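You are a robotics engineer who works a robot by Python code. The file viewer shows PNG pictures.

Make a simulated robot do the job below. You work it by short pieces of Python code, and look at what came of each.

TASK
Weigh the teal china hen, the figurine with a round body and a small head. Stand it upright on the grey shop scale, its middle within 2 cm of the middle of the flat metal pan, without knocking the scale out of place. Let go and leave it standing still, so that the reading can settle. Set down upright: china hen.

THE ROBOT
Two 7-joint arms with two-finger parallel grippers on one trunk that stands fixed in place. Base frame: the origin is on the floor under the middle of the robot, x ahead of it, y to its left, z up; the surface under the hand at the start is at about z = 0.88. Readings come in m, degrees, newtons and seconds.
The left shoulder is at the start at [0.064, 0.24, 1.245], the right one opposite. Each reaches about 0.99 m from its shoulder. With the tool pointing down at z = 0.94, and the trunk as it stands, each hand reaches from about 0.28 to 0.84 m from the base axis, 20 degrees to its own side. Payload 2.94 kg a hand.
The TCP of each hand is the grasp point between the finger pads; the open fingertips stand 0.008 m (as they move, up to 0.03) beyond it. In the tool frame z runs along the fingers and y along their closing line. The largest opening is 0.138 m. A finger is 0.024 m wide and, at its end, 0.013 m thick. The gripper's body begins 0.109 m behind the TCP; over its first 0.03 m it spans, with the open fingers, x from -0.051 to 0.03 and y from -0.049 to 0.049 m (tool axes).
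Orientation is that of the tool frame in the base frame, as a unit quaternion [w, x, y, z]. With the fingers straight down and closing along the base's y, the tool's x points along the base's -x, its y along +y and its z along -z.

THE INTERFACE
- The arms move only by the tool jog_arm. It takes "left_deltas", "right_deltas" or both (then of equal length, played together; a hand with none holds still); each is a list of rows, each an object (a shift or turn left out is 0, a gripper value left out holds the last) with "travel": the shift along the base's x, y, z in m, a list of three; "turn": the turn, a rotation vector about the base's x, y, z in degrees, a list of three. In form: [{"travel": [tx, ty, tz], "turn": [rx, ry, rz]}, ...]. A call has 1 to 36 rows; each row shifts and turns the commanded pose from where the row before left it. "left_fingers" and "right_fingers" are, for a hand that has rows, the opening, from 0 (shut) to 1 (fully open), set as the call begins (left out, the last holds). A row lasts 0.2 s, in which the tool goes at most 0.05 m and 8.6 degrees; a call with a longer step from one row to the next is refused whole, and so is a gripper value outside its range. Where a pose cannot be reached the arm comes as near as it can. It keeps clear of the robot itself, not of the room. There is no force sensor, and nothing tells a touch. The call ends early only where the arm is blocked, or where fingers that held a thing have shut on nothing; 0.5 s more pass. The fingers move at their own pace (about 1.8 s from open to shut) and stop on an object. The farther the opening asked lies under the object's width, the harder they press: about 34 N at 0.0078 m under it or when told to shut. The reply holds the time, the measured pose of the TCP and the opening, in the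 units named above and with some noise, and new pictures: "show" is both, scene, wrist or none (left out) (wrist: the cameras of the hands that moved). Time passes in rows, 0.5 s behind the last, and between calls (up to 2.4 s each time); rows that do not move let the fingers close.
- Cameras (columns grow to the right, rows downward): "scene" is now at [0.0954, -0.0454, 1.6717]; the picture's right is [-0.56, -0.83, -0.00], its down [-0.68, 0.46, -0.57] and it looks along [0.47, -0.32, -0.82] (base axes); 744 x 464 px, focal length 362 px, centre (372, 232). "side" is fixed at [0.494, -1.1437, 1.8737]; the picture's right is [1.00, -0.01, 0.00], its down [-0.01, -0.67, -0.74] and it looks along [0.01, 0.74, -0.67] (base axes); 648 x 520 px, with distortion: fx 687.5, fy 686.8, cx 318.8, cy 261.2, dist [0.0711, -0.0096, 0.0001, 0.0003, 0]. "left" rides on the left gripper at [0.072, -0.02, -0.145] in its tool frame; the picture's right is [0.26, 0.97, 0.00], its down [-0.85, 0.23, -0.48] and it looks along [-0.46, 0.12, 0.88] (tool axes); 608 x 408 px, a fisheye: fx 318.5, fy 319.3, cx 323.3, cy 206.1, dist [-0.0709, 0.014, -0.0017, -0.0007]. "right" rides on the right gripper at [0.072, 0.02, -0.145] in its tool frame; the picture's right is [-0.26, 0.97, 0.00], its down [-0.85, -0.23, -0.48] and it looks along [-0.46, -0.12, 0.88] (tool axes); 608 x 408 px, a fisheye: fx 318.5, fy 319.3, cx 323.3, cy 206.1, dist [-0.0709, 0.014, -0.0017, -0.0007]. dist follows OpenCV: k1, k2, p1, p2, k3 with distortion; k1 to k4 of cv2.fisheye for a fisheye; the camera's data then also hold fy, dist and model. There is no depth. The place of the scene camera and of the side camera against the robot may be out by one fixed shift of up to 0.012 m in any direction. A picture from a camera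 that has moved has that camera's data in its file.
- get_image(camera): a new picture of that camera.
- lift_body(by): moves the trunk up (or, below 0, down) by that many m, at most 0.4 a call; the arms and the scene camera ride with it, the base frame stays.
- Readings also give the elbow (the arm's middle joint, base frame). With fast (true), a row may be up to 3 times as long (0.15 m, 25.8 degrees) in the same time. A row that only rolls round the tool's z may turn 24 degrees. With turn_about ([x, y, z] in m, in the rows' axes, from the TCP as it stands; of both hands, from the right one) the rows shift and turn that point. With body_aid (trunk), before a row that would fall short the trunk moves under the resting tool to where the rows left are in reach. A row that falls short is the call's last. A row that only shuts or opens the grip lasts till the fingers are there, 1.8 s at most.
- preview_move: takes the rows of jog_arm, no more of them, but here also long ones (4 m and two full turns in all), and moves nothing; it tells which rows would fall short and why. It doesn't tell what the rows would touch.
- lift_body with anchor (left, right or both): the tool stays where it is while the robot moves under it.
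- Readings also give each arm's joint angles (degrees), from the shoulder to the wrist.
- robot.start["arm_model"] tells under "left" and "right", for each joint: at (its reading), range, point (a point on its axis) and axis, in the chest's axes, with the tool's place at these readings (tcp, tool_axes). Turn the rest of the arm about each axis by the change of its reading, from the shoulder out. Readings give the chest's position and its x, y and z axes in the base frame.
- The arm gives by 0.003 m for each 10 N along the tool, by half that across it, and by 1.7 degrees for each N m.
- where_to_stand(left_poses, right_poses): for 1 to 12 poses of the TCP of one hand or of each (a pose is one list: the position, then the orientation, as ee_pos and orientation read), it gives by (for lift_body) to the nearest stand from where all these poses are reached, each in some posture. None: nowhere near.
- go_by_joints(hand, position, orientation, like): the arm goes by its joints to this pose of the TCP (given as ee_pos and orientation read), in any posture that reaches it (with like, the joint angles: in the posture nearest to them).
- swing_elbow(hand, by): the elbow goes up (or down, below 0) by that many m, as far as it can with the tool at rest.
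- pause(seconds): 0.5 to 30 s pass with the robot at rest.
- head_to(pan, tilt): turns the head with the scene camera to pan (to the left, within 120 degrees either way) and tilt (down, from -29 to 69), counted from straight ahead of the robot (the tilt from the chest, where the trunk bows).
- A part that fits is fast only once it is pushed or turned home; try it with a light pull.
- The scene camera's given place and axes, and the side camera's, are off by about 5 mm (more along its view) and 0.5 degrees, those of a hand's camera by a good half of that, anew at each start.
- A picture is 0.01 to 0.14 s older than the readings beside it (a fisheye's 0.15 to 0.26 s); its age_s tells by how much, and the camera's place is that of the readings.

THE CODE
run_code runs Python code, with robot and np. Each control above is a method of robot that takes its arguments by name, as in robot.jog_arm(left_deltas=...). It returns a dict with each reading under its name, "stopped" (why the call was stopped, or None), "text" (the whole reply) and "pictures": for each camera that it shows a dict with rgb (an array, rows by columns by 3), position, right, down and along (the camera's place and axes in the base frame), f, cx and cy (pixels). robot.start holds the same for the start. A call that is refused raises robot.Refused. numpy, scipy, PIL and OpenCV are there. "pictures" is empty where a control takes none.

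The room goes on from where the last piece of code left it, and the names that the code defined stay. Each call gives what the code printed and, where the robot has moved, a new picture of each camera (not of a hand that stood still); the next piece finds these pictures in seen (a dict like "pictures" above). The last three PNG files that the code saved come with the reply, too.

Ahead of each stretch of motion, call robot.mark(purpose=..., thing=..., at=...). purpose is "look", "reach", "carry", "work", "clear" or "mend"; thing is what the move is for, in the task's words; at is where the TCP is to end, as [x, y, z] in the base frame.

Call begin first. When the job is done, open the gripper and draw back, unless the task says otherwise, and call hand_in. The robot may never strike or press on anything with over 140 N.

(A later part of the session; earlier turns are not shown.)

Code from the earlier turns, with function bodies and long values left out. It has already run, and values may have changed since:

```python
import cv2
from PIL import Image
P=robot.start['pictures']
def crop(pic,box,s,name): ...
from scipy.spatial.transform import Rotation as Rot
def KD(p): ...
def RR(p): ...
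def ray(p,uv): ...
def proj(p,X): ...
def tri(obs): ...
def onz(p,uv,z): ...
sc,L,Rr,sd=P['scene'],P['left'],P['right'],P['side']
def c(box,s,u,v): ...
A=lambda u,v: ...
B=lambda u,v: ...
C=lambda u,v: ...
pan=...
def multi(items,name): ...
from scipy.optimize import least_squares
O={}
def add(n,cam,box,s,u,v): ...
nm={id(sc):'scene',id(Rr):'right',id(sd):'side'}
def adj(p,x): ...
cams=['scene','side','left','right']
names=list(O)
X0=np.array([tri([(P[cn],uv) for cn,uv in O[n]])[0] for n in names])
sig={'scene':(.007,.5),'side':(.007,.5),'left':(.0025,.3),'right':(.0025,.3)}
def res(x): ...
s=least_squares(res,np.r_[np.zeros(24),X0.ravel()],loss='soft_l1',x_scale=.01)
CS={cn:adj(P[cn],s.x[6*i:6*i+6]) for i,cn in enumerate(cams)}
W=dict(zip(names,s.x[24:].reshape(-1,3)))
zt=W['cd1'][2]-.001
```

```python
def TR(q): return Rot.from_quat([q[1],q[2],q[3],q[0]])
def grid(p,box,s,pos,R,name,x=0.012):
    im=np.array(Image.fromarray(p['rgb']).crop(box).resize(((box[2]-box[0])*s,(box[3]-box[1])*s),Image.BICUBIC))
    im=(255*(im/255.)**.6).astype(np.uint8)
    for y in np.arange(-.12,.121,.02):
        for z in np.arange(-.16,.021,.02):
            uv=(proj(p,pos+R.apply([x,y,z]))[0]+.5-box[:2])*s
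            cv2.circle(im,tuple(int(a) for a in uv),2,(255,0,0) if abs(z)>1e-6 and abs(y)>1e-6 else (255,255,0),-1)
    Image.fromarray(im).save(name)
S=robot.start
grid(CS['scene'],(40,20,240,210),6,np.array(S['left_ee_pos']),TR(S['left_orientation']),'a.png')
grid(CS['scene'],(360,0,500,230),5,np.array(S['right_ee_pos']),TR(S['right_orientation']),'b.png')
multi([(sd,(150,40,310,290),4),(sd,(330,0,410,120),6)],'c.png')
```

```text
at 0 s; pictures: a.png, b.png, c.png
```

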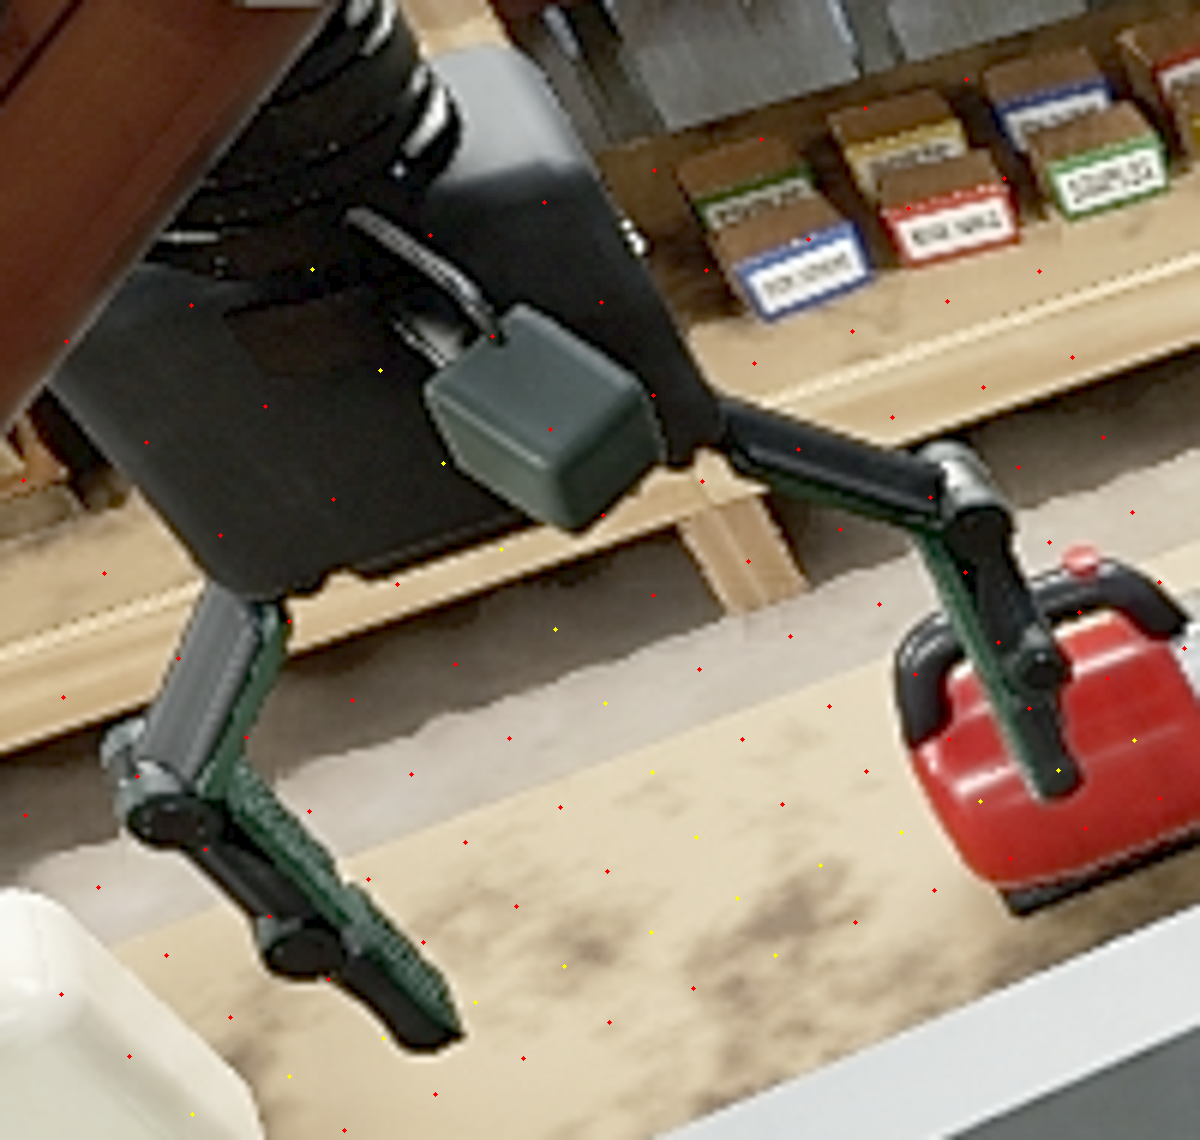

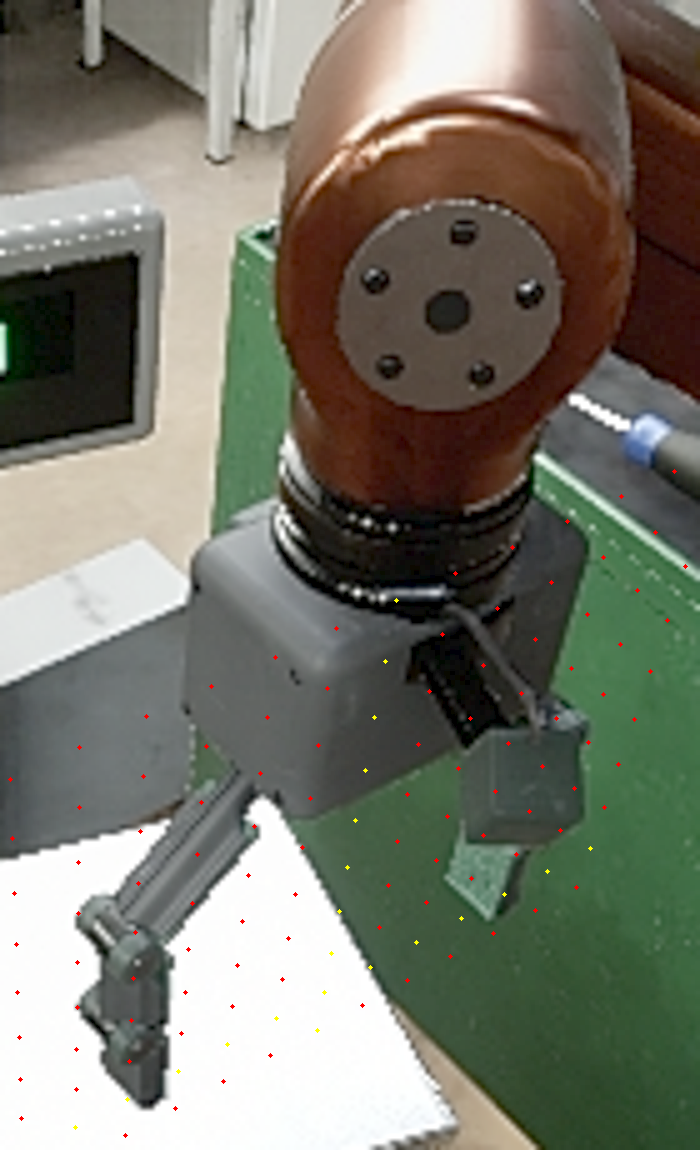

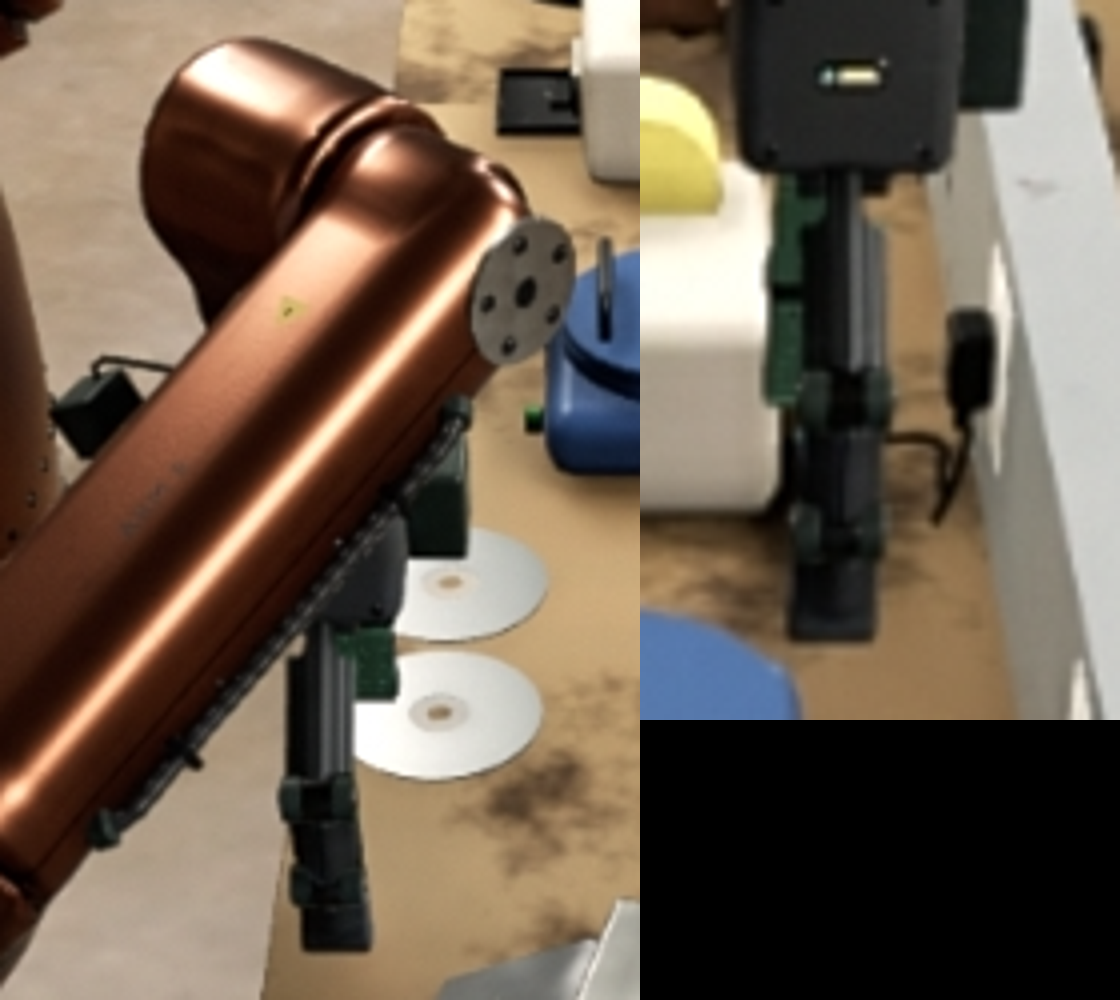

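```python
R0=Rot.from_quat([0,1,0,0])
def ori(yaw,tilt): return Rot.from_euler('z',yaw,degrees=True)*Rot.from_euler('y',-tilt,degrees=True)*R0
Rg=ori(50,24); print(Rg.as_matrix().round(3))
hen=W['body'].copy(); panc=np.mean([W[k] for k in('FL','NL','NR','FR')],0)
zg=Rg.apply([0,0,1]); G=hen-0.016*zg
lean=np.array([np.cos(np.radians(230)),np.sin(np.radians(230)),0])
PRE=hen+0.058*lean+[0,0,.105]
from math import comb
def bez(pts,t):
    n=len(pts)-1; return sum(comb(n,i)*(1-t[:,None])**(n-i)*t[:,None]**i*np.array(p,float) for i,p in enumerate(pts))
def path(pts,Ra,Rb,n,r0=0,r1=1):
    t=np.linspace(0,1,400);B=bez(pts,t);sl=np.r_[0,np.cumsum(np.linalg.norm(np.diff(B,axis=0),axis=1))];sl/=sl[-1]
    e=(1-np.cos(np.pi*np.linspace(0,1,n+1)))/2
    X=bez(pts,np.interp(e,sl,t)); rv=np.degrees((Rb*Ra.inv()).as_rotvec()); er=np.clip((e-r0)/(r1-r0),0,1)
    return [{'travel':(X[i+1]-X[i]).tolist(),'turn':(rv*(er[i+1]-er[i])).tolist()} for i in range(n)],X
p0=np.array(S['right_ee_pos']);Rs=TR(S['right_orientation'])
r1,X1=path([p0,PRE+0.09*lean+[0,0,.11],PRE],Rs,Rg,10)
r2,X2=path([PRE,G-0.04*zg,G],Rg,Rg,5)
PL=G+[panc[0]-hen[0],panc[1]-hen[1],panc[2]-zt]
r3,X3=path([G,G+[-.01,-.01,.13],G+[-.05,-.08,.17],PL+[0,0,.07],PL+[0,0,.02]],Rg,Rg,14)
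print(G,PRE,PL);print(X3.round(3))
r=robot.preview_move(right_deltas=r1+r2+r3);print(r['text']);print(r.keys())
```

```text
[[-0.587 -0.766  0.261]
 [-0.7    0.643  0.312]
 [-0.407 -0.    -0.914]]
[ 0.65617146 -0.04141593  0.9171188 ] [ 0.6230729  -0.08086125  1.00750207] [ 0.55102596 -0.34406569  1.02223455]
[[ 0.656 -0.041  0.917]
 [ 0.656 -0.042  0.922]
 [ 0.654 -0.044  0.937]
 [ 0.651 -0.049  0.961]
 [ 0.644 -0.06   0.991]
 [ 0.634 -0.083  1.022]
 [ 0.62  -0.117  1.046]
 [ 0.606 -0.157  1.062]
 [ 0.592 -0.2    1.071]
 [ 0.579 -0.242  1.074]
 [ 0.568 -0.28   1.073]
 [ 0.56  -0.311  1.067]
 [ 0.554 -0.333  1.058]
 [ 0.551 -0.343  1.047]
 [ 0.551 -0.344  1.042]]
right hand would fall short: row 9, 10, 11, 12, 13, 14, 15, 16, 17, 18, 19, 20, 21, 22, 23, 24, 25, 26, 27, 28, 29 (row 9: joint 7 at its end (1 is at the shoulder); short by 0.015 m and 2.0 degrees; another posture of the arm reaches the last pose; with body_aid the robot looks for a place from which the rows are in reach)
dict_keys(['stopped', 'text', 'right hand would fall short', 'pictures'])
at 0 s; pictures: scene, side
```

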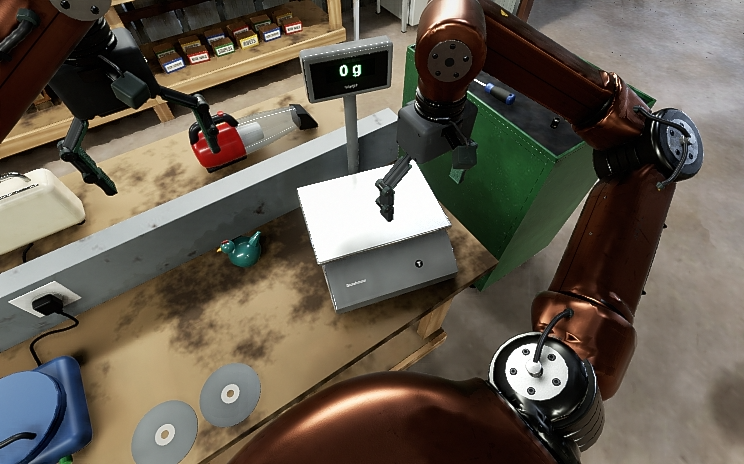

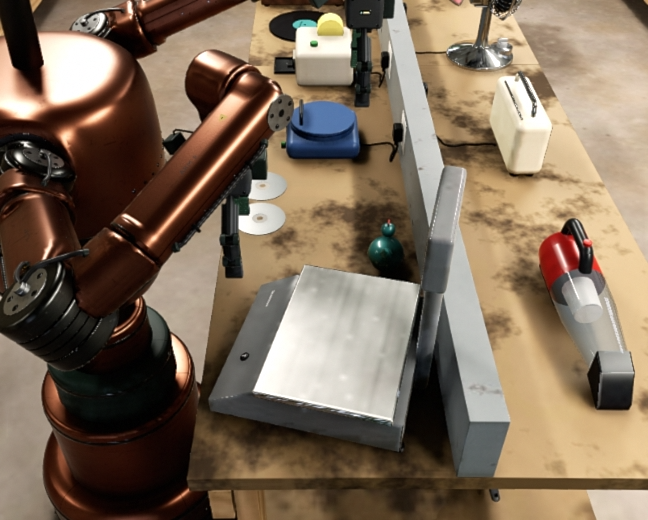

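```python
Rg=ori(-56,23); Rp=ori(-70,23)
zg=Rg.apply([0,0,1]); G=hen-0.016*zg
PRE=G-0.105*zg
p0=np.array(S['left_ee_pos']);Rs=TR(S['left_orientation'])
r1,X1=path([p0,PRE-0.08*zg,PRE],Rs,Rg,12)
r2,X2=path([PRE,G],Rg,Rg,5)
PL=np.array([panc[0],panc[1],hen[2]+panc[2]-zt])-0.016*Rp.apply([0,0,1])
r3,X3=path([G,G+[-.015,0,.13],G+[-.05,-.08,.17],PL+[0,0,.07],PL],Rg,Rp,14)
r4,X4=path([PL,PL-0.12*Rp.apply([0,0,1])],Rp,Rp,5)
print(G,PRE,PL,zg)
r=robot.preview_move(left_deltas=r1+r2+r3+r4);print(r['text'])
print(max(np.linalg.norm(a['turn']) for a in r1),max(np.linalg.norm(a['travel']) for a in r1+r3))
```

```text
[ 0.65685868 -0.03124778  0.91723015] [0.6339168  0.00276495 1.01388316] [ 0.55307088 -0.33320577  1.0223459 ] [ 0.21849407 -0.32393079 -0.92050485]
every row is in reach
7.799560802079887 0.04715925864067962
at 0 s; pictures: scene, side
```

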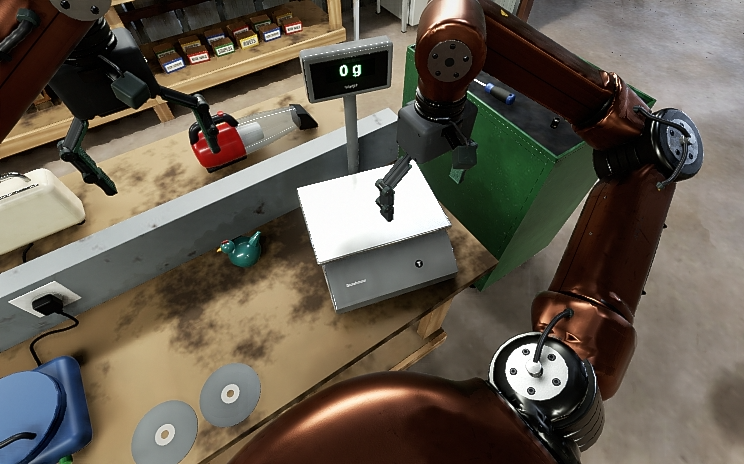

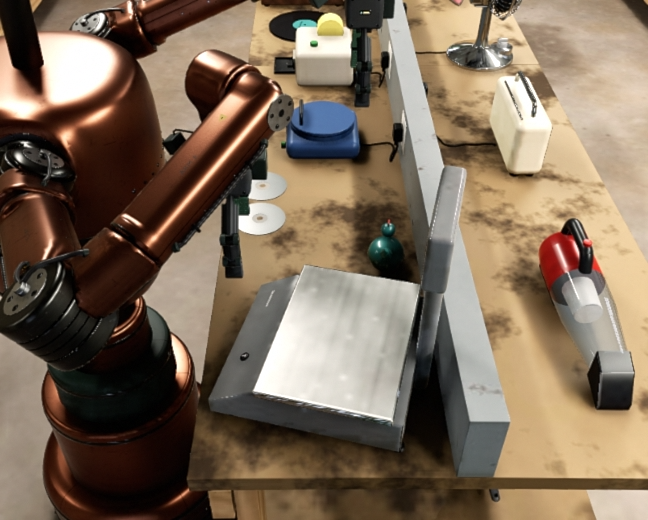

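```python
robot.mark(purpose='reach',thing='teal china hen',at=G.tolist())
r=robot.jog_arm(left_deltas=r1,left_fingers=0.69,show='both');print(r['text'])
cmd=PRE.copy(); pre=r
```

```text
time_s: 3.0
left_ee_pos: [0.6326, 0.0035, 1.015]
left_orientation: [0.175, 0.461, 0.864, -0.095]
left_width: 0.0952
left_joint angles: [82.7, 46.2, -68.2, 106.5, 81.4, -70.2, 21.9]
left_elbow: [0.4044, 0.4012, 1.2308]
right_ee_pos: [0.3889, -0.3306, 1.1957]
right_orientation: [0.0, 0.0, 1.0, 0.001]
right_width: 0.1381
right_joint angles: [67.1, 87.3, -28.5, 112.4, -69.5, 115.0, -131.9]
right_elbow: [0.2091, -0.5863, 1.2977]
left joints allow a turn about the tool's z of: [190.0, -150.0]
trunk travel left (down, up): [-0.39, 0.344]
chest position: [0.0215, -0.0006, 1.2198]
chest axes: [[0.9981, 0.0, -0.0612], [0.0, 1.0, 0.0001], [0.0612, -0.0001, 0.9981]]
head pan, tilt: [-34.0, 55.5]
at 3 s; pictures: scene, left, side
```

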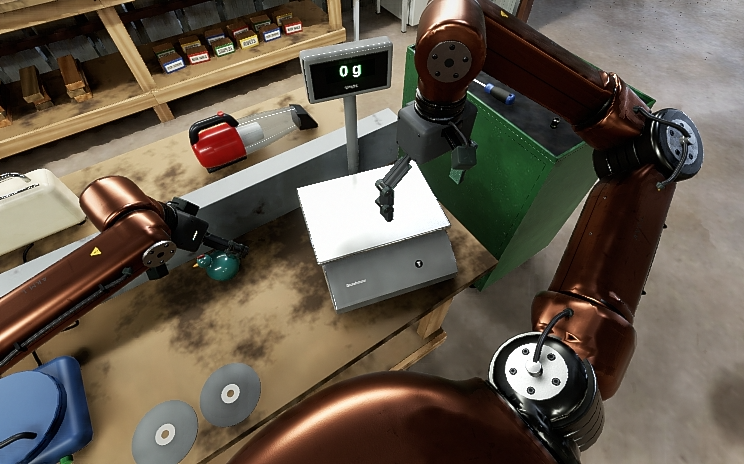

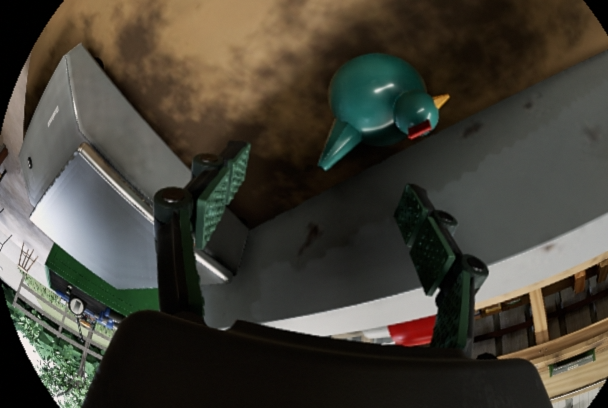

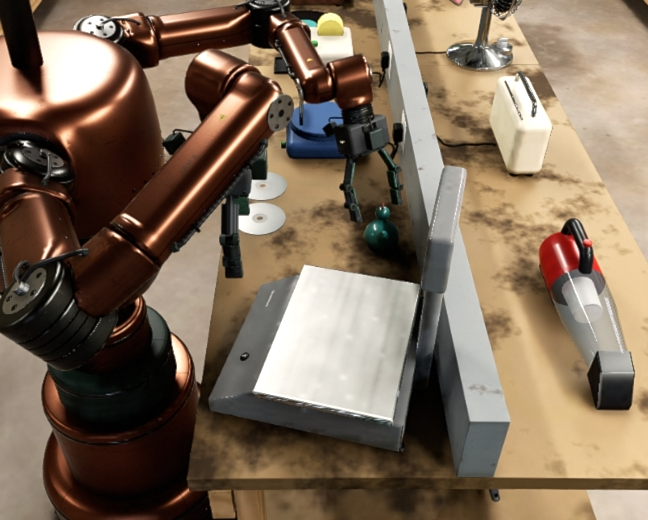

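```python
N={k:robot.get_image(camera=k)['pictures'][k] for k in('scene','left','side')}
multi([(N['scene'],(185,230,255,300),8),(N['side'],(345,195,415,265),8)],'a.png')
crop(N['left'],(300,35,470,185),6,'b.png')
multi([(pre['pictures']['side'],(330,160,420,280),4),(seen['side'],(330,160,420,280),4),(N['side'],(330,160,420,280),4)],'c.png')
print(N['scene']['position'],N['left']['position'])
```

```text
Traceback (most recent call last):
  File "code10", line 5, in <module>
    multi([(pre['pictures']['side'],(330,160,420,280),4),(seen['side'],(330,160,420,280),4),(N['side'],(330,160,420,280),4)],'c.png')
            ~~~~~~~~~~~~~~~^^^^^^^^
KeyError: 'side'
at 3 s; pictures: a.png, b.png
```

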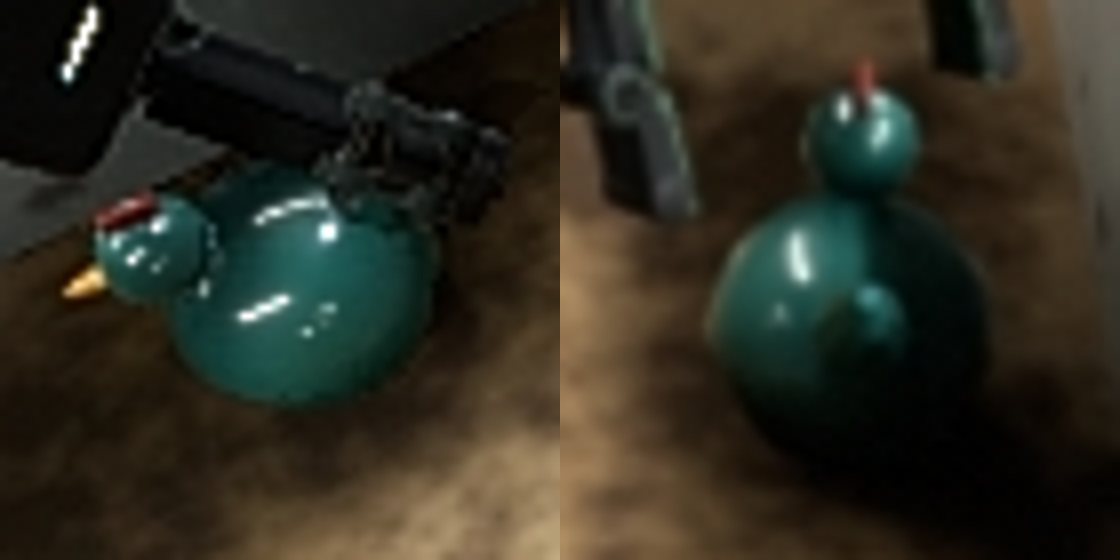

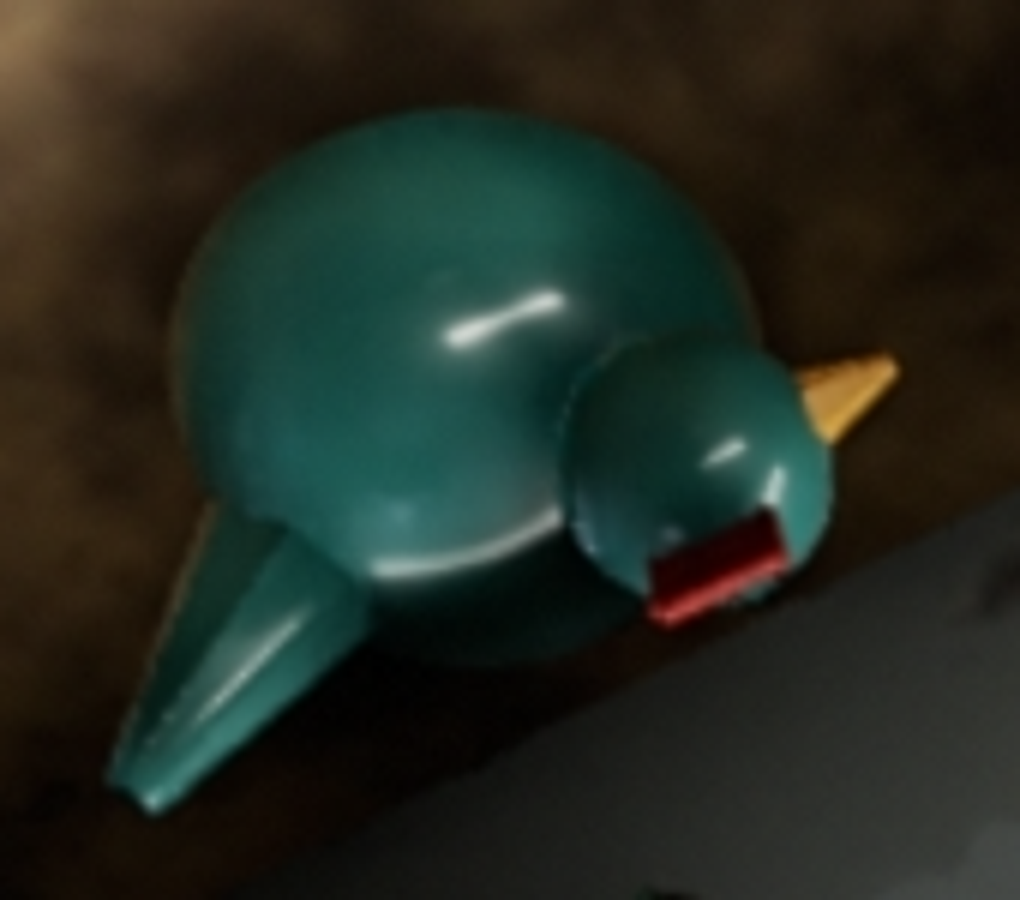

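```python
xs={cn:s.x[6*i:6*i+6] for i,cn in enumerate(cams)}
def corr(cn,p):
    x=xs[cn]
    if cn in('left','right'):
        M=RR(p)@RR(P[cn]).T; x=np.r_[M@x[:3],M@x[3:]]
    return adj(p,x)
Q={k:corr(k,v) for k,v in N.items()}
A=lambda u,v:(Q['scene'],c((185,230),8,u,v));B=lambda u,v:(Q['left'],c((300,35),6,u,v));C=lambda u,v:(Q['side'],c((345,195),8,u-560,v))
H={}
for n,o in dict(body=[A(302,284),B(468,388),C(848,330)],head=[A(153,247),B(695,470),C(862,143)],comb=[A(125,207),B(725,592),C(866,76)],beak=[A(63,294),B(895,364)],tail=[B(133,795),C(845,333)]).items():
    H[n]=tri(o)[0];print(n,tri(o))
for uv in((250,885),(620,680),(1010,490)):print('wall foot',onz(*B(*uv),zt))
print('spot2',proj(Q['left'],W['spot2']),'NL',proj(Q['left'],W['NL']),'FL',proj(Q['left'],W['FL']),'T',proj(Q['left'],W['T']))
sil=[B(*u) for u in((460,106),(340,135),(240,205),(185,290),(170,370),(190,460),(400,657),(480,666),(570,650),(570,125),(670,187),(735,270),(758,330))]+[A(*u) for u in((170,320),(205,378),(290,408),(375,378),(425,310),(436,260),(250,168))]+[C(*u) for u in((705,325),(730,255),(785,205),(930,212),(975,265),(990,330),(735,400),(790,455))]
def rs(x):
    cc=x[:3];sca=np.array([x[3],x[3],x[4]]);out=[]
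    for p,uv in sil:
        o,d=ray(p,uv);o=(o-cc)/sca;d=d/sca;d/=np.linalg.norm(d);out.append((np.linalg.norm(np.cross(o,d))-1)*x[3])
    return out
f=least_squares(rs,np.r_[H['body'],.038,.033]);print(f.x.round(4),np.round(f.fun,4))
```

```text
body (array([0.6552, 0.0219, 0.9034]), [0.0011, 0.0022, 0.0013])
head (array([0.6579, 0.0498, 0.9467]), [0.0002, 0.001, 0.0008])
comb (array([0.6575, 0.0498, 0.9696]), [0.0008, 0.0014, 0.0008])
beak (array([0.6605, 0.0763, 0.9433]), [0.0009, 0.0009])
tail (array([ 0.6511, -0.0317,  0.9496]), [0.0056, 0.0056])
wall foot [ 0.7324 -0.082   0.878 ]
wall foot [7.308e-01 1.000e-04 8.780e-01]
wall foot [0.7332 0.0747 0.878 ]
spot2 [[305.86548995 241.39044459]] NL [[ 77.44057922 152.4633277 ]] FL [[229.01720792 282.66397562]] T [[ 29.44751172 165.22272555]]
[0.6553 0.0222 0.9044 0.0381 0.0378] [-0.0012 -0.0019 -0.0012 -0.0001  0.0003 -0.0003  0.0007  0.0007  0.0007
 -0.0005  0.0003  0.0013  0.0017 -0.0011  0.0002  0.0003 -0.0011 -0.0014
  0.0005 -0.0018  0.0025  0.0008 -0.0001 -0.0006 -0.0009 -0.0004  0.0004
  0.002 ]
at 3 s; pictures: none, as the robot has not moved
```

```python
hen=np.array([.6552,.022,.904]); G=hen-0.015*zg
print(onz(*B(468,388),.904), Rg.inv().apply(onz(*B(468,388),.904)-hen))
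cur=np.array(pre['left_ee_pos']);Rc=TR(pre['left_orientation']);print(np.degrees((Rg*Rc.inv()).as_rotvec()))
pts=[cur,G-0.112*zg,G-0.10*zg,G-0.06*zg,G]
r2,X2=path(pts,Rg,Rg,10)
hw=.0476
F=np.array([[x,sg*y,z] for sg in(-1,1) for x in np.linspace(-.012,.012,5) for y in(hw,hw+.013) for z in np.linspace(-.05,.024,20)]+[[x,sg*(hw+yy),z] for sg in(-1,1) for x in(-.014,.014) for yy,z in((.019,-.011),(.022,-.05))])
hd=np.array([.095,.995,0]);tailtip=hen-.051*hd+[0,0,.054];tailb=hen-.024*hd+[0,0,.024]
sph=[(hen,.038),(H['head'],.016),(H['comb']+.005*hd,.004),(H['comb']-.005*hd,.004),(H['beak'],.002),(H['beak']-.008*hd,.004)]+[(tailb+(tailtip-tailb)*t,.012-.008*t) for t in np.linspace(0,1,6)]
for X in bez(pts,np.linspace(0,1,15)):
    w=X+Rg.apply(F);d=[np.linalg.norm(w-cc,axis=1).min()-rr for cc,rr in sph]
    print(X.round(3),'hen',round(min(d),4),np.argmin(d),'wall',round(.7305-w[:,0].max(),4),'table',round(w[:,2].min()-zt,4))
print(robot.preview_move(left_deltas=r2)['text'])
```

```text
[0.6573 0.0215 0.904 ] [-0.00146252  0.00146138  0.0006208 ]
[ 0.07860428 -0.14141402  0.19842239]
[0.633 0.004 1.015] hen 0.0229 3 wall 0.0362 table 0.1103
[0.631 0.019 1.016] hen 0.0197 3 wall 0.0375 table 0.1114
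[0.631 0.03  1.016] hen 0.019 2 wall 0.0382 table 0.1115
[0.63  0.039 1.015] hen 0.0209 2 wall 0.0386 table 0.1103
[0.63  0.045 1.013] hen 0.023 2 wall 0.0385 table 0.108
[0.631 0.049 1.009] hen 0.0235 2 wall 0.038 table 0.1044
[0.632 0.051 1.004] hen 0.023 2 wall 0.037 table 0.0995
[0.633 0.051 0.998] hen 0.022 2 wall 0.0357 table 0.0932
[0.635 0.05  0.99 ] hen 0.02 1 wall 0.034 table 0.0857
[0.637 0.048 0.982] hen 0.0158 1 wall 0.032 table 0.0768
[0.639 0.045 0.971] hen 0.0138 1 wall 0.0296 table 0.0666
[0.642 0.042 0.96 ] hen 0.0139 1 wall 0.0269 table 0.0551
[0.645 0.037 0.947] hen 0.014 1 wall 0.0239 table 0.0423
[0.648 0.032 0.933] hen 0.0102 0 wall 0.0205 table 0.0283
[0.652 0.027 0.918] hen 0.0096 0 wall 0.0169 table 0.0131
every row is in reach
at 3 s; pictures: scene, side
```

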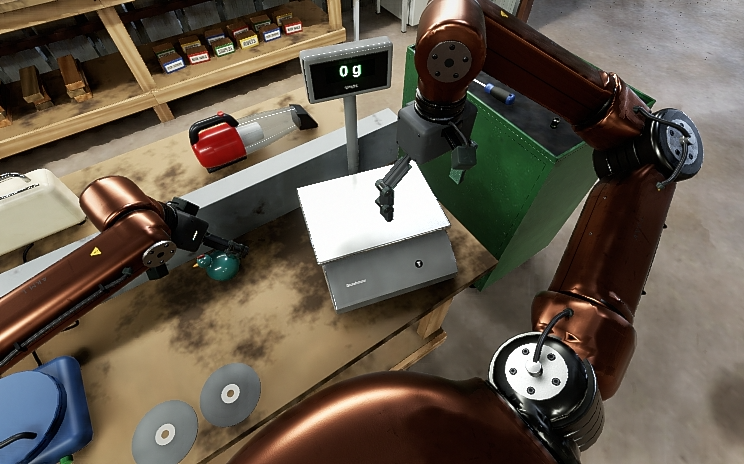

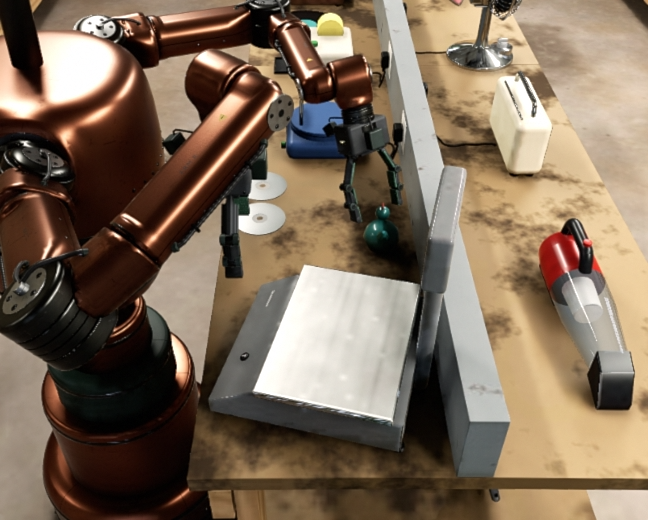

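```python
G=hen-0.0135*zg+[.0005,0,0]
pts=[cur,G-0.112*zg,G-0.10*zg,G-0.06*zg,G]
r2,X2=path(pts,Rg,Rg,10)
robot.mark(purpose='reach',thing='teal china hen',at=G.tolist())
r=robot.jog_arm(left_deltas=r2);print(r['text'],G)
```

```text
time_s: 5.4
left_ee_pos: [0.6545, 0.0265, 0.9166]
left_orientation: [0.173, 0.462, 0.864, -0.096]
left_width: 0.0952
left_joint angles: [75.1, 44.6, -72.3, 101.6, 74.8, -63.3, 17.0]
left_elbow: [0.3981, 0.4082, 1.1779]
right_ee_pos: [0.3889, -0.3307, 1.1956]
right_orientation: [0.0, 0.0, 1.0, 0.001]
right_width: 0.1381
right_joint angles: [67.3, 87.3, -28.4, 112.3, -69.4, 115.2, -131.9]
right_elbow: [0.2099, -0.5822, 1.2937]
left joints allow a turn about the tool's z of: [190.0, -160.0]
trunk travel left (down, up): [-0.39, 0.344]
chest position: [0.022, 0.0001, 1.2192]
chest axes: [[0.9981, 0.0001, -0.0618], [0.0, 1.0, 0.0003], [0.0618, -0.0003, 0.9981]]
head pan, tilt: [-34.0, 55.5] [0.65275033 0.02637307 0.91642682]
at 5 s; pictures: scene, left, side
```

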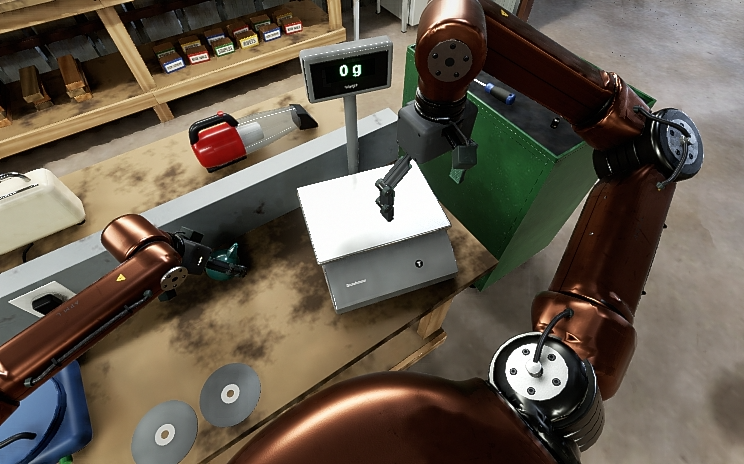

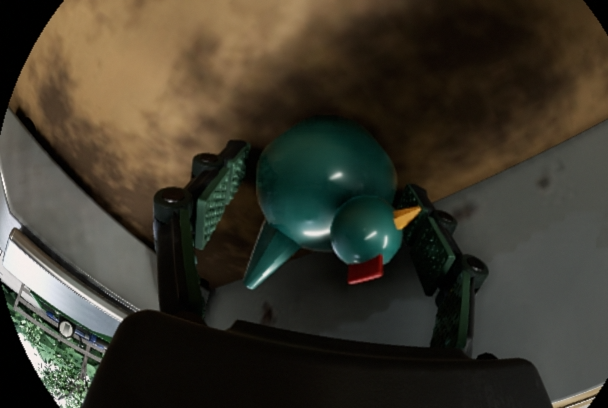

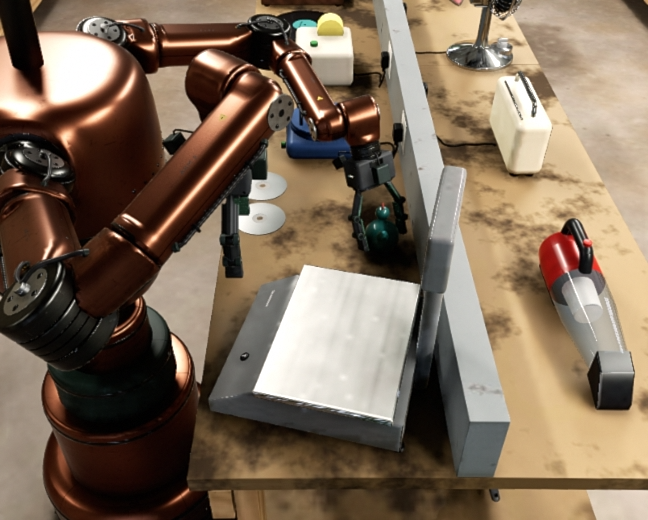

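```python
before=seen['left']
robot.mark(purpose='reach',thing='teal china hen',at=G.tolist())
r=robot.jog_arm(left_deltas=[{'travel':[0,0,0]}],left_fingers=0.49);print(r['text']);grip=r
gl=robot.get_image(camera='left')['pictures']['left'];gs=robot.get_image(camera='side')['pictures']['side']
crop(gl,(190,90,490,310),4,'a.png');crop(gs,(335,170,435,280),8,'b.png')
```

```text
time_s: 6.4
left_ee_pos: [0.6546, 0.0265, 0.9164]
left_orientation: [0.173, 0.462, 0.864, -0.096]
left_width: 0.0789
left_joint angles: [75.0, 44.6, -72.3, 101.5, 74.9, -63.3, 16.9]
left_elbow: [0.3981, 0.4082, 1.1779]
right_ee_pos: [0.3889, -0.3306, 1.1957]
right_orientation: [0.0, 0.0, 1.0, 0.001]
right_width: 0.1381
right_joint angles: [67.3, 87.3, -28.4, 112.3, -69.4, 115.2, -131.9]
right_elbow: [0.2099, -0.5822, 1.2937]
left joints allow a turn about the tool's z of: [190.0, -160.0]
trunk travel left (down, up): [-0.39, 0.344]
chest position: [0.022, 0.0002, 1.2192]
chest axes: [[0.9981, 0.0, -0.0617], [0.0, 1.0, 0.0002], [0.0617, -0.0002, 0.9981]]
head pan, tilt: [-34.0, 55.5]
at 6 s; pictures: scene, left, side, a.png, b.png
```

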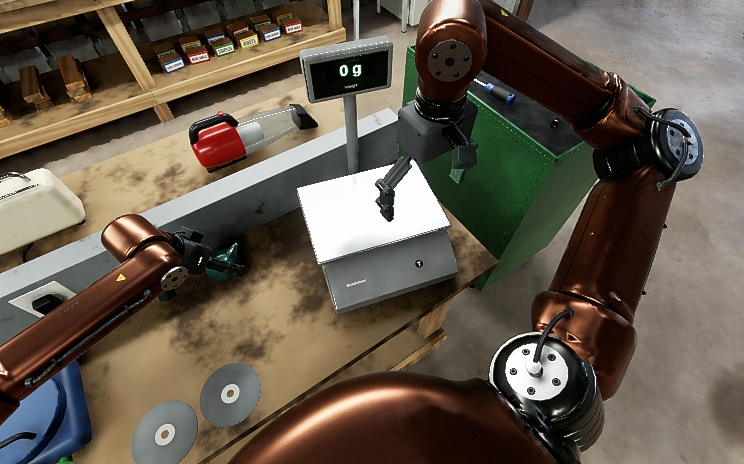

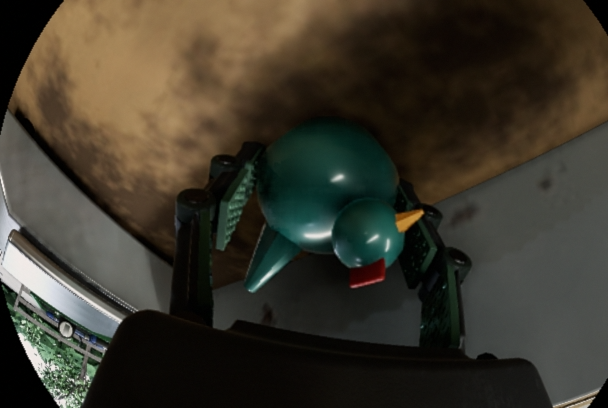

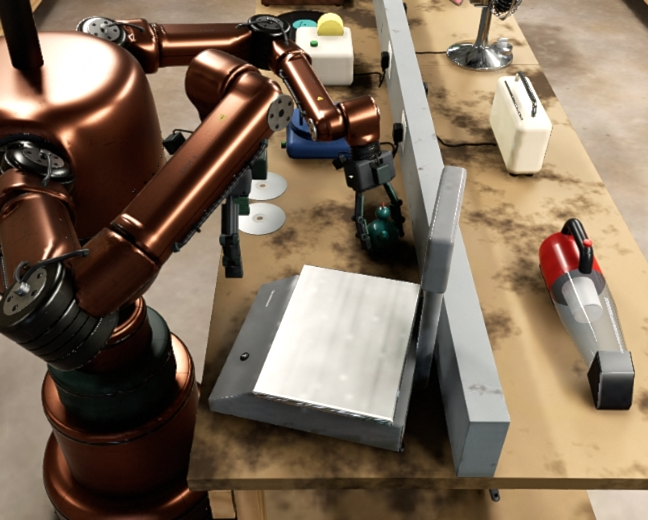

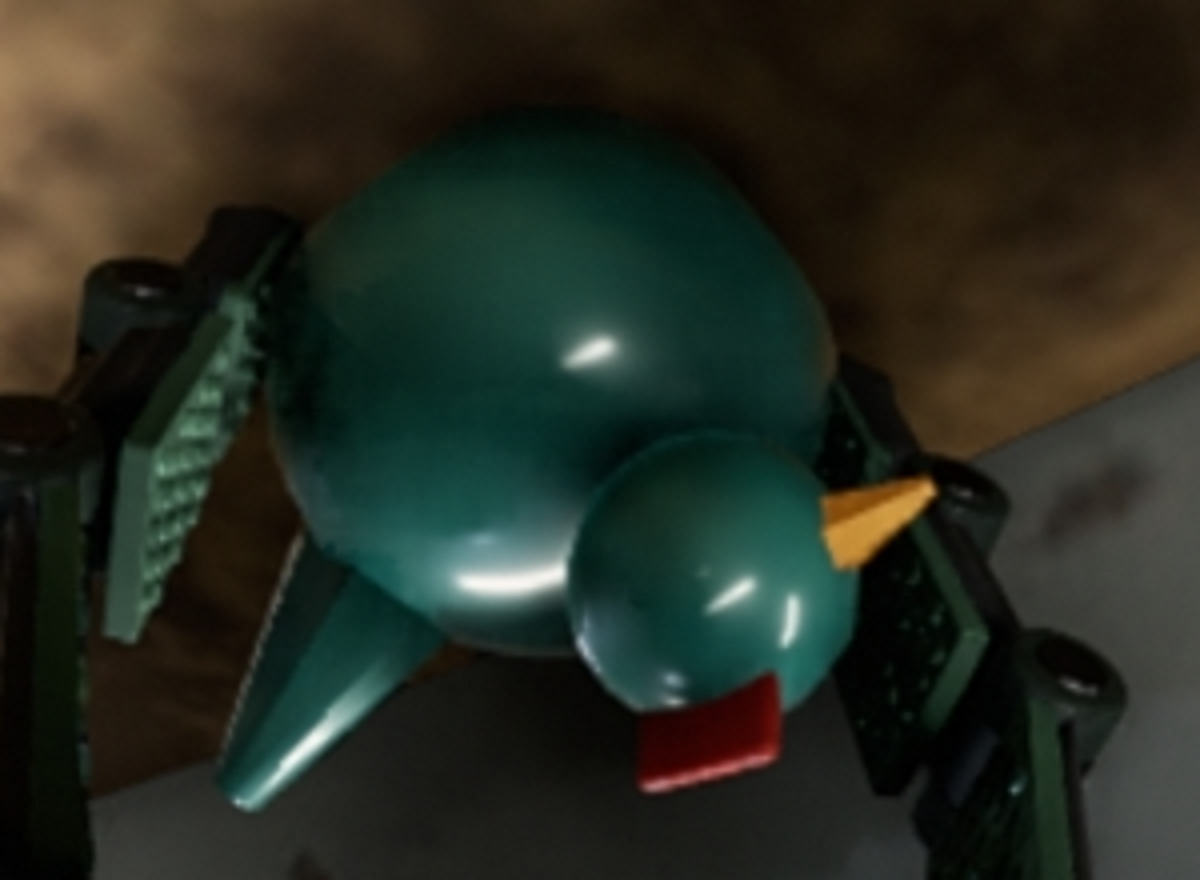

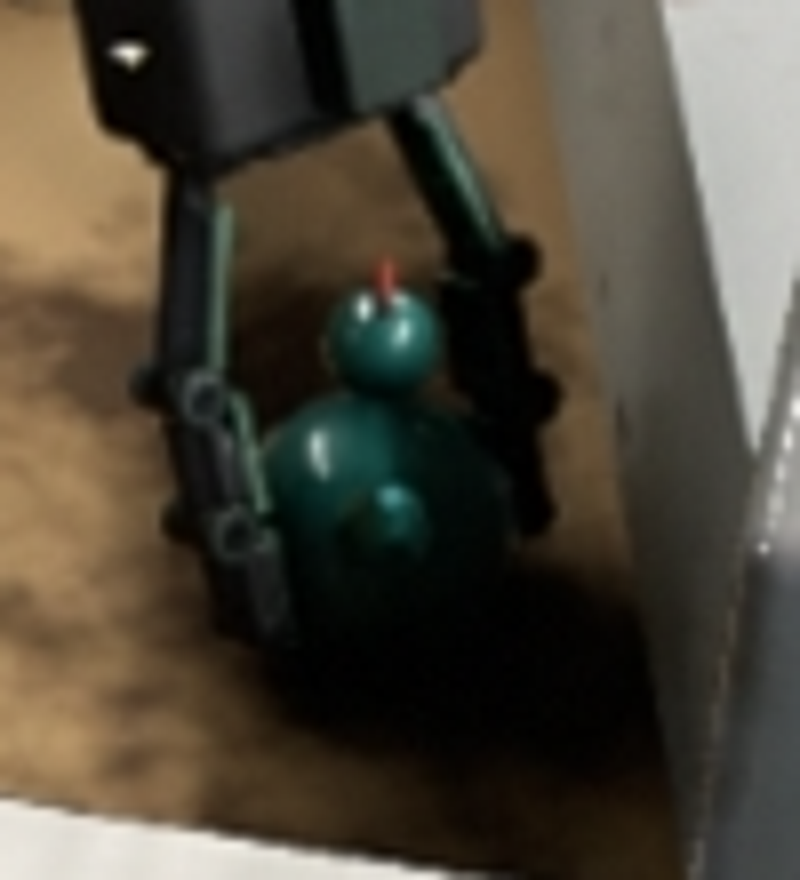

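```python
AM=S['arm_model'];Cp=np.array(grip['chest position']);CA=np.array(grip['chest axes']).T
def fk(h,q):
    m=AM[h];R=np.eye(3);t=np.zeros(3);ps=[];ax=[]
    for i in range(7):
        p=R@np.array(m['point'][i])+t;a=R@np.array(m['axis'][i]);a/=np.linalg.norm(a);ps.append(Cp+CA@p);ax.append(CA@a)
        Ri=Rot.from_rotvec(a*np.radians(q[i]-m['at'][i])).as_matrix();R=Ri@R;t=Ri@(t-p)+p
    return np.array(ps),np.array(ax),Cp+CA@(R@np.array(m['tcp'])+t),CA@R@np.array(m['tool_axes']).T
q=np.array(grip['left_joint angles']);ps,ax,tc,Rt=fk('left',q);print(tc,ps.round(3),ax[5].round(3))
o,d=ray(corr('scene',seen['scene']),(173,278));sol=np.linalg.lstsq(np.c_[d,-ax[5]],ps[5]-o,rcond=None);print('cap',sol[0],np.sqrt(sol[1]));capd=sol[0][1]
def ik(h,q,X,R):
    q=np.array(q,float)
    for _ in range(30):
        ps,ax,tc,Rt=fk(h,q);e=np.r_[X-tc,(R*Rot.from_matrix(Rt).inv()).as_rotvec()]
        J=np.r_[np.cross(ax,tc-ps).T,ax.T];q+=np.degrees(J.T@np.linalg.solve(J@J.T+1e-4*np.eye(6),e))*.6
    return q
g0=np.array(grip['left_ee_pos']);Rh=TR(grip['left_orientation'])
off=Rh.inv().apply(hen+[.002,.001,0]-g0);print('off',off)
rp=np.array(grip['right_ee_pos'])
RH=np.array([[x,y,z] for x in np.linspace(-.051,.03,6) for y in np.linspace(-.049,.049,6) for z in np.linspace(-.18,-.109,4)]+[[x,sg*y,z] for x in(-.014,.014) for sg in(-1,1) for y,z in((.082,.008),(.088,-.027),(.09,-.05),(.09,-.068),(.07,-.09))])
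RH=rp+R0.apply(RH)
def armpts(q):
    ps,ax,tc,Rt=fk('left',q);e=ps[5]+ax[5]*(capd-np.sign(capd)*.025)
    return np.array([ps[5]+(e-ps[5])*t for t in np.linspace(0,1,5)]+[e+(ps[3]-e)*t for t in np.linspace(0,1,15)]+[ps[5]+(tc-ps[5])*t for t in(.2,.4,.5)])
for dy in(-44,-30,-14,0,15,30):
    Rp=Rot.from_euler('z',dy,degrees=True)*Rh
    PL=np.array([panc[0],panc[1],hen[2]+panc[2]-zt])-Rp.apply(off)
    rows,X=path([g0,g0+[-.015,0,.13],g0+[-.05,-.1,.17],PL+[0,0,.07],PL],Rh,Rp,16)
    qq=q.copy();R=Rh;dm=[]
    for a,x in zip(rows,X[1:]):
        R=Rot.from_rotvec(a['turn'],degrees=True)*R;qq=ik('left',qq,x,R);ap=armpts(qq)
        dm.append(np.linalg.norm(ap[:,None]-RH[None],axis=2).min()-.045)
    print(dy,round(min(dm),3),qq.round(0),ap[0].round(3),ap[4].round(3),robot.preview_move(left_deltas=rows)['text'])
```

```text
[0.6531246  0.02713606 0.91599006] [[0.042 0.175 1.218]
 [0.064 0.245 1.232]
 [0.159 0.302 1.217]
 [0.398 0.407 1.178]
 [0.462 0.313 1.164]
 [0.599 0.111 1.153]
 [0.61  0.093 1.102]] [-0.945 -0.308 -0.107]
cap [0.6698231 0.1039449] [0.00300039]
off [0.00079756 0.00029898 0.01311657]
-44 0.025 [ 99.  -2. -66.  56.  96. -74. -24.] [ 0.575 -0.237  1.258] [ 0.499 -0.254  1.271] every row is in reach
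-30 0.016 [ 99.   1. -68.  65.  90. -71.  -4.] [ 0.55  -0.235  1.258] [ 0.471 -0.245  1.261] every row is in reach
-14 -0.005 [ 99.   2. -71.  71.  83. -69.  19.] [ 0.521 -0.241  1.258] [ 0.443 -0.243  1.249] every row is in reach
0 -0.024 [100.   1. -73.  73.  78. -71.  37.] [ 0.499 -0.252  1.258] [ 0.422 -0.25   1.24 ] left hand would fall short: row 14, 15 (row 14: the arm would meet the other arm; short by 0.008 m and 0.0 degrees; the last pose is in reach with the trunk moved by 0.1 m; with body_aid the robot looks for a place from which the rows are in reach)
15 -0.038 [101.  -1. -74.  73.  74. -74.  55.] [ 0.478 -0.269  1.258] [ 0.403 -0.264  1.234] left hand would fall short: row 13, 14, 15, 16 (row 13: the arm would meet the other arm; short by 0.015 m and 0.0 degrees; the last pose is in reach with the trunk moved by 0.1 m; with body_aid the robot looks for a place from which the rows are in reach)
30 -0.035 [102.  -4. -75.  70.  72. -78.  70.] [ 0.463 -0.292  1.258] [ 0.389 -0.285  1.23 ] left hand would fall short: row 12, 13, 14, 15, 16 (row 12: the arm would meet the other arm; short by 0.009 m and 1.0 degrees; the last pose is in reach with the trunk moved by 0.1 m; with body_aid the robot looks for a place from which the rows are in reach)
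at 6 s; pictures: scene, side
```

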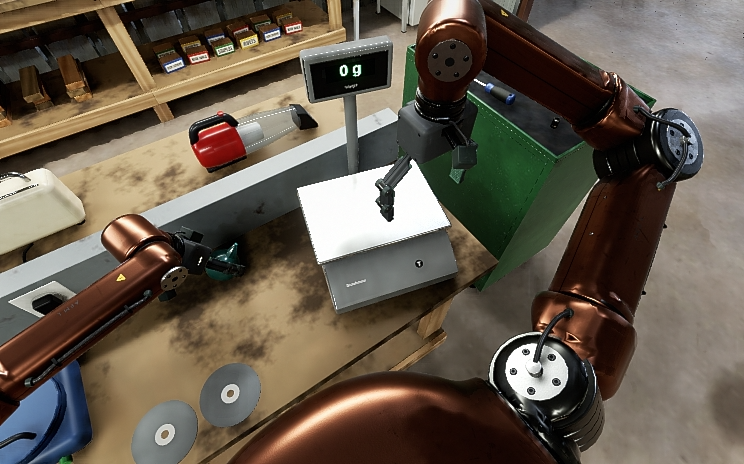

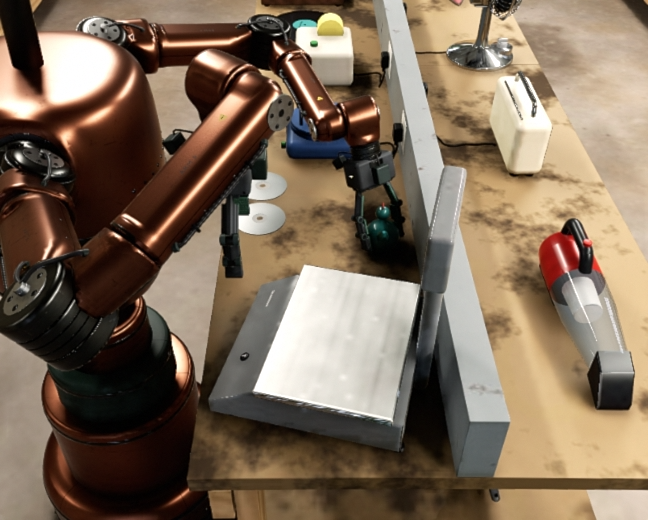

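```python
for dy in(-28,-40):
  Rp=Rot.from_euler('z',dy,degrees=True)*Rh
  for sh in(0,-.02,-.03,-.04,-.05):
    PL=np.array([panc[0]+sh,panc[1],hen[2]+panc[2]-zt])-Rp.apply(off)
    rows,X=path([g0,g0+[-.015,0,.13],g0+[-.04,-.1,.17],PL+[0.005,0.005,.07],PL+[0,0,.018]],Rh,Rp,16,.15,.9)
    rr=rows+[{'travel':[0,0,-.018]}]+path([PL,PL-0.12*Rp.apply([0,0,1])],Rp,Rp,5)[0]
    print(dy,sh,robot.preview_move(left_deltas=rr)['text'][:150])
print(X.round(3))
```

```text
-28 0 every row is in reach
-28 -0.02 every row is in reach
-28 -0.03 every row is in reach
-28 -0.04 every row is in reach
-28 -0.05 left hand would fall short: row 17 (row 17: the arm would meet the other arm; short by 0.017 m and 0.0 degrees; another posture of the arm reaches the
-40 0 every row is in reach
-40 -0.02 every row is in reach
-40 -0.03 every row is in reach
-40 -0.04 every row is in reach
-40 -0.05 every row is in reach
[[ 0.655  0.026  0.916]
 [ 0.654  0.026  0.921]
 [ 0.652  0.026  0.935]
 [ 0.649  0.022  0.956]
 [ 0.643  0.012  0.984]
 [ 0.634 -0.009  1.012]
 [ 0.622 -0.04   1.036]
 [ 0.607 -0.079  1.053]
 [ 0.591 -0.122  1.064]
 [ 0.574 -0.165  1.07 ]
 [ 0.558 -0.207  1.073]
 [ 0.543 -0.246  1.072]
 [ 0.529 -0.279  1.069]
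 [ 0.518 -0.306  1.062]
 [ 0.51  -0.325  1.054]
 [ 0.506 -0.334  1.044]
 [ 0.505 -0.335  1.04 ]]
at 6 s; pictures: scene, side
```

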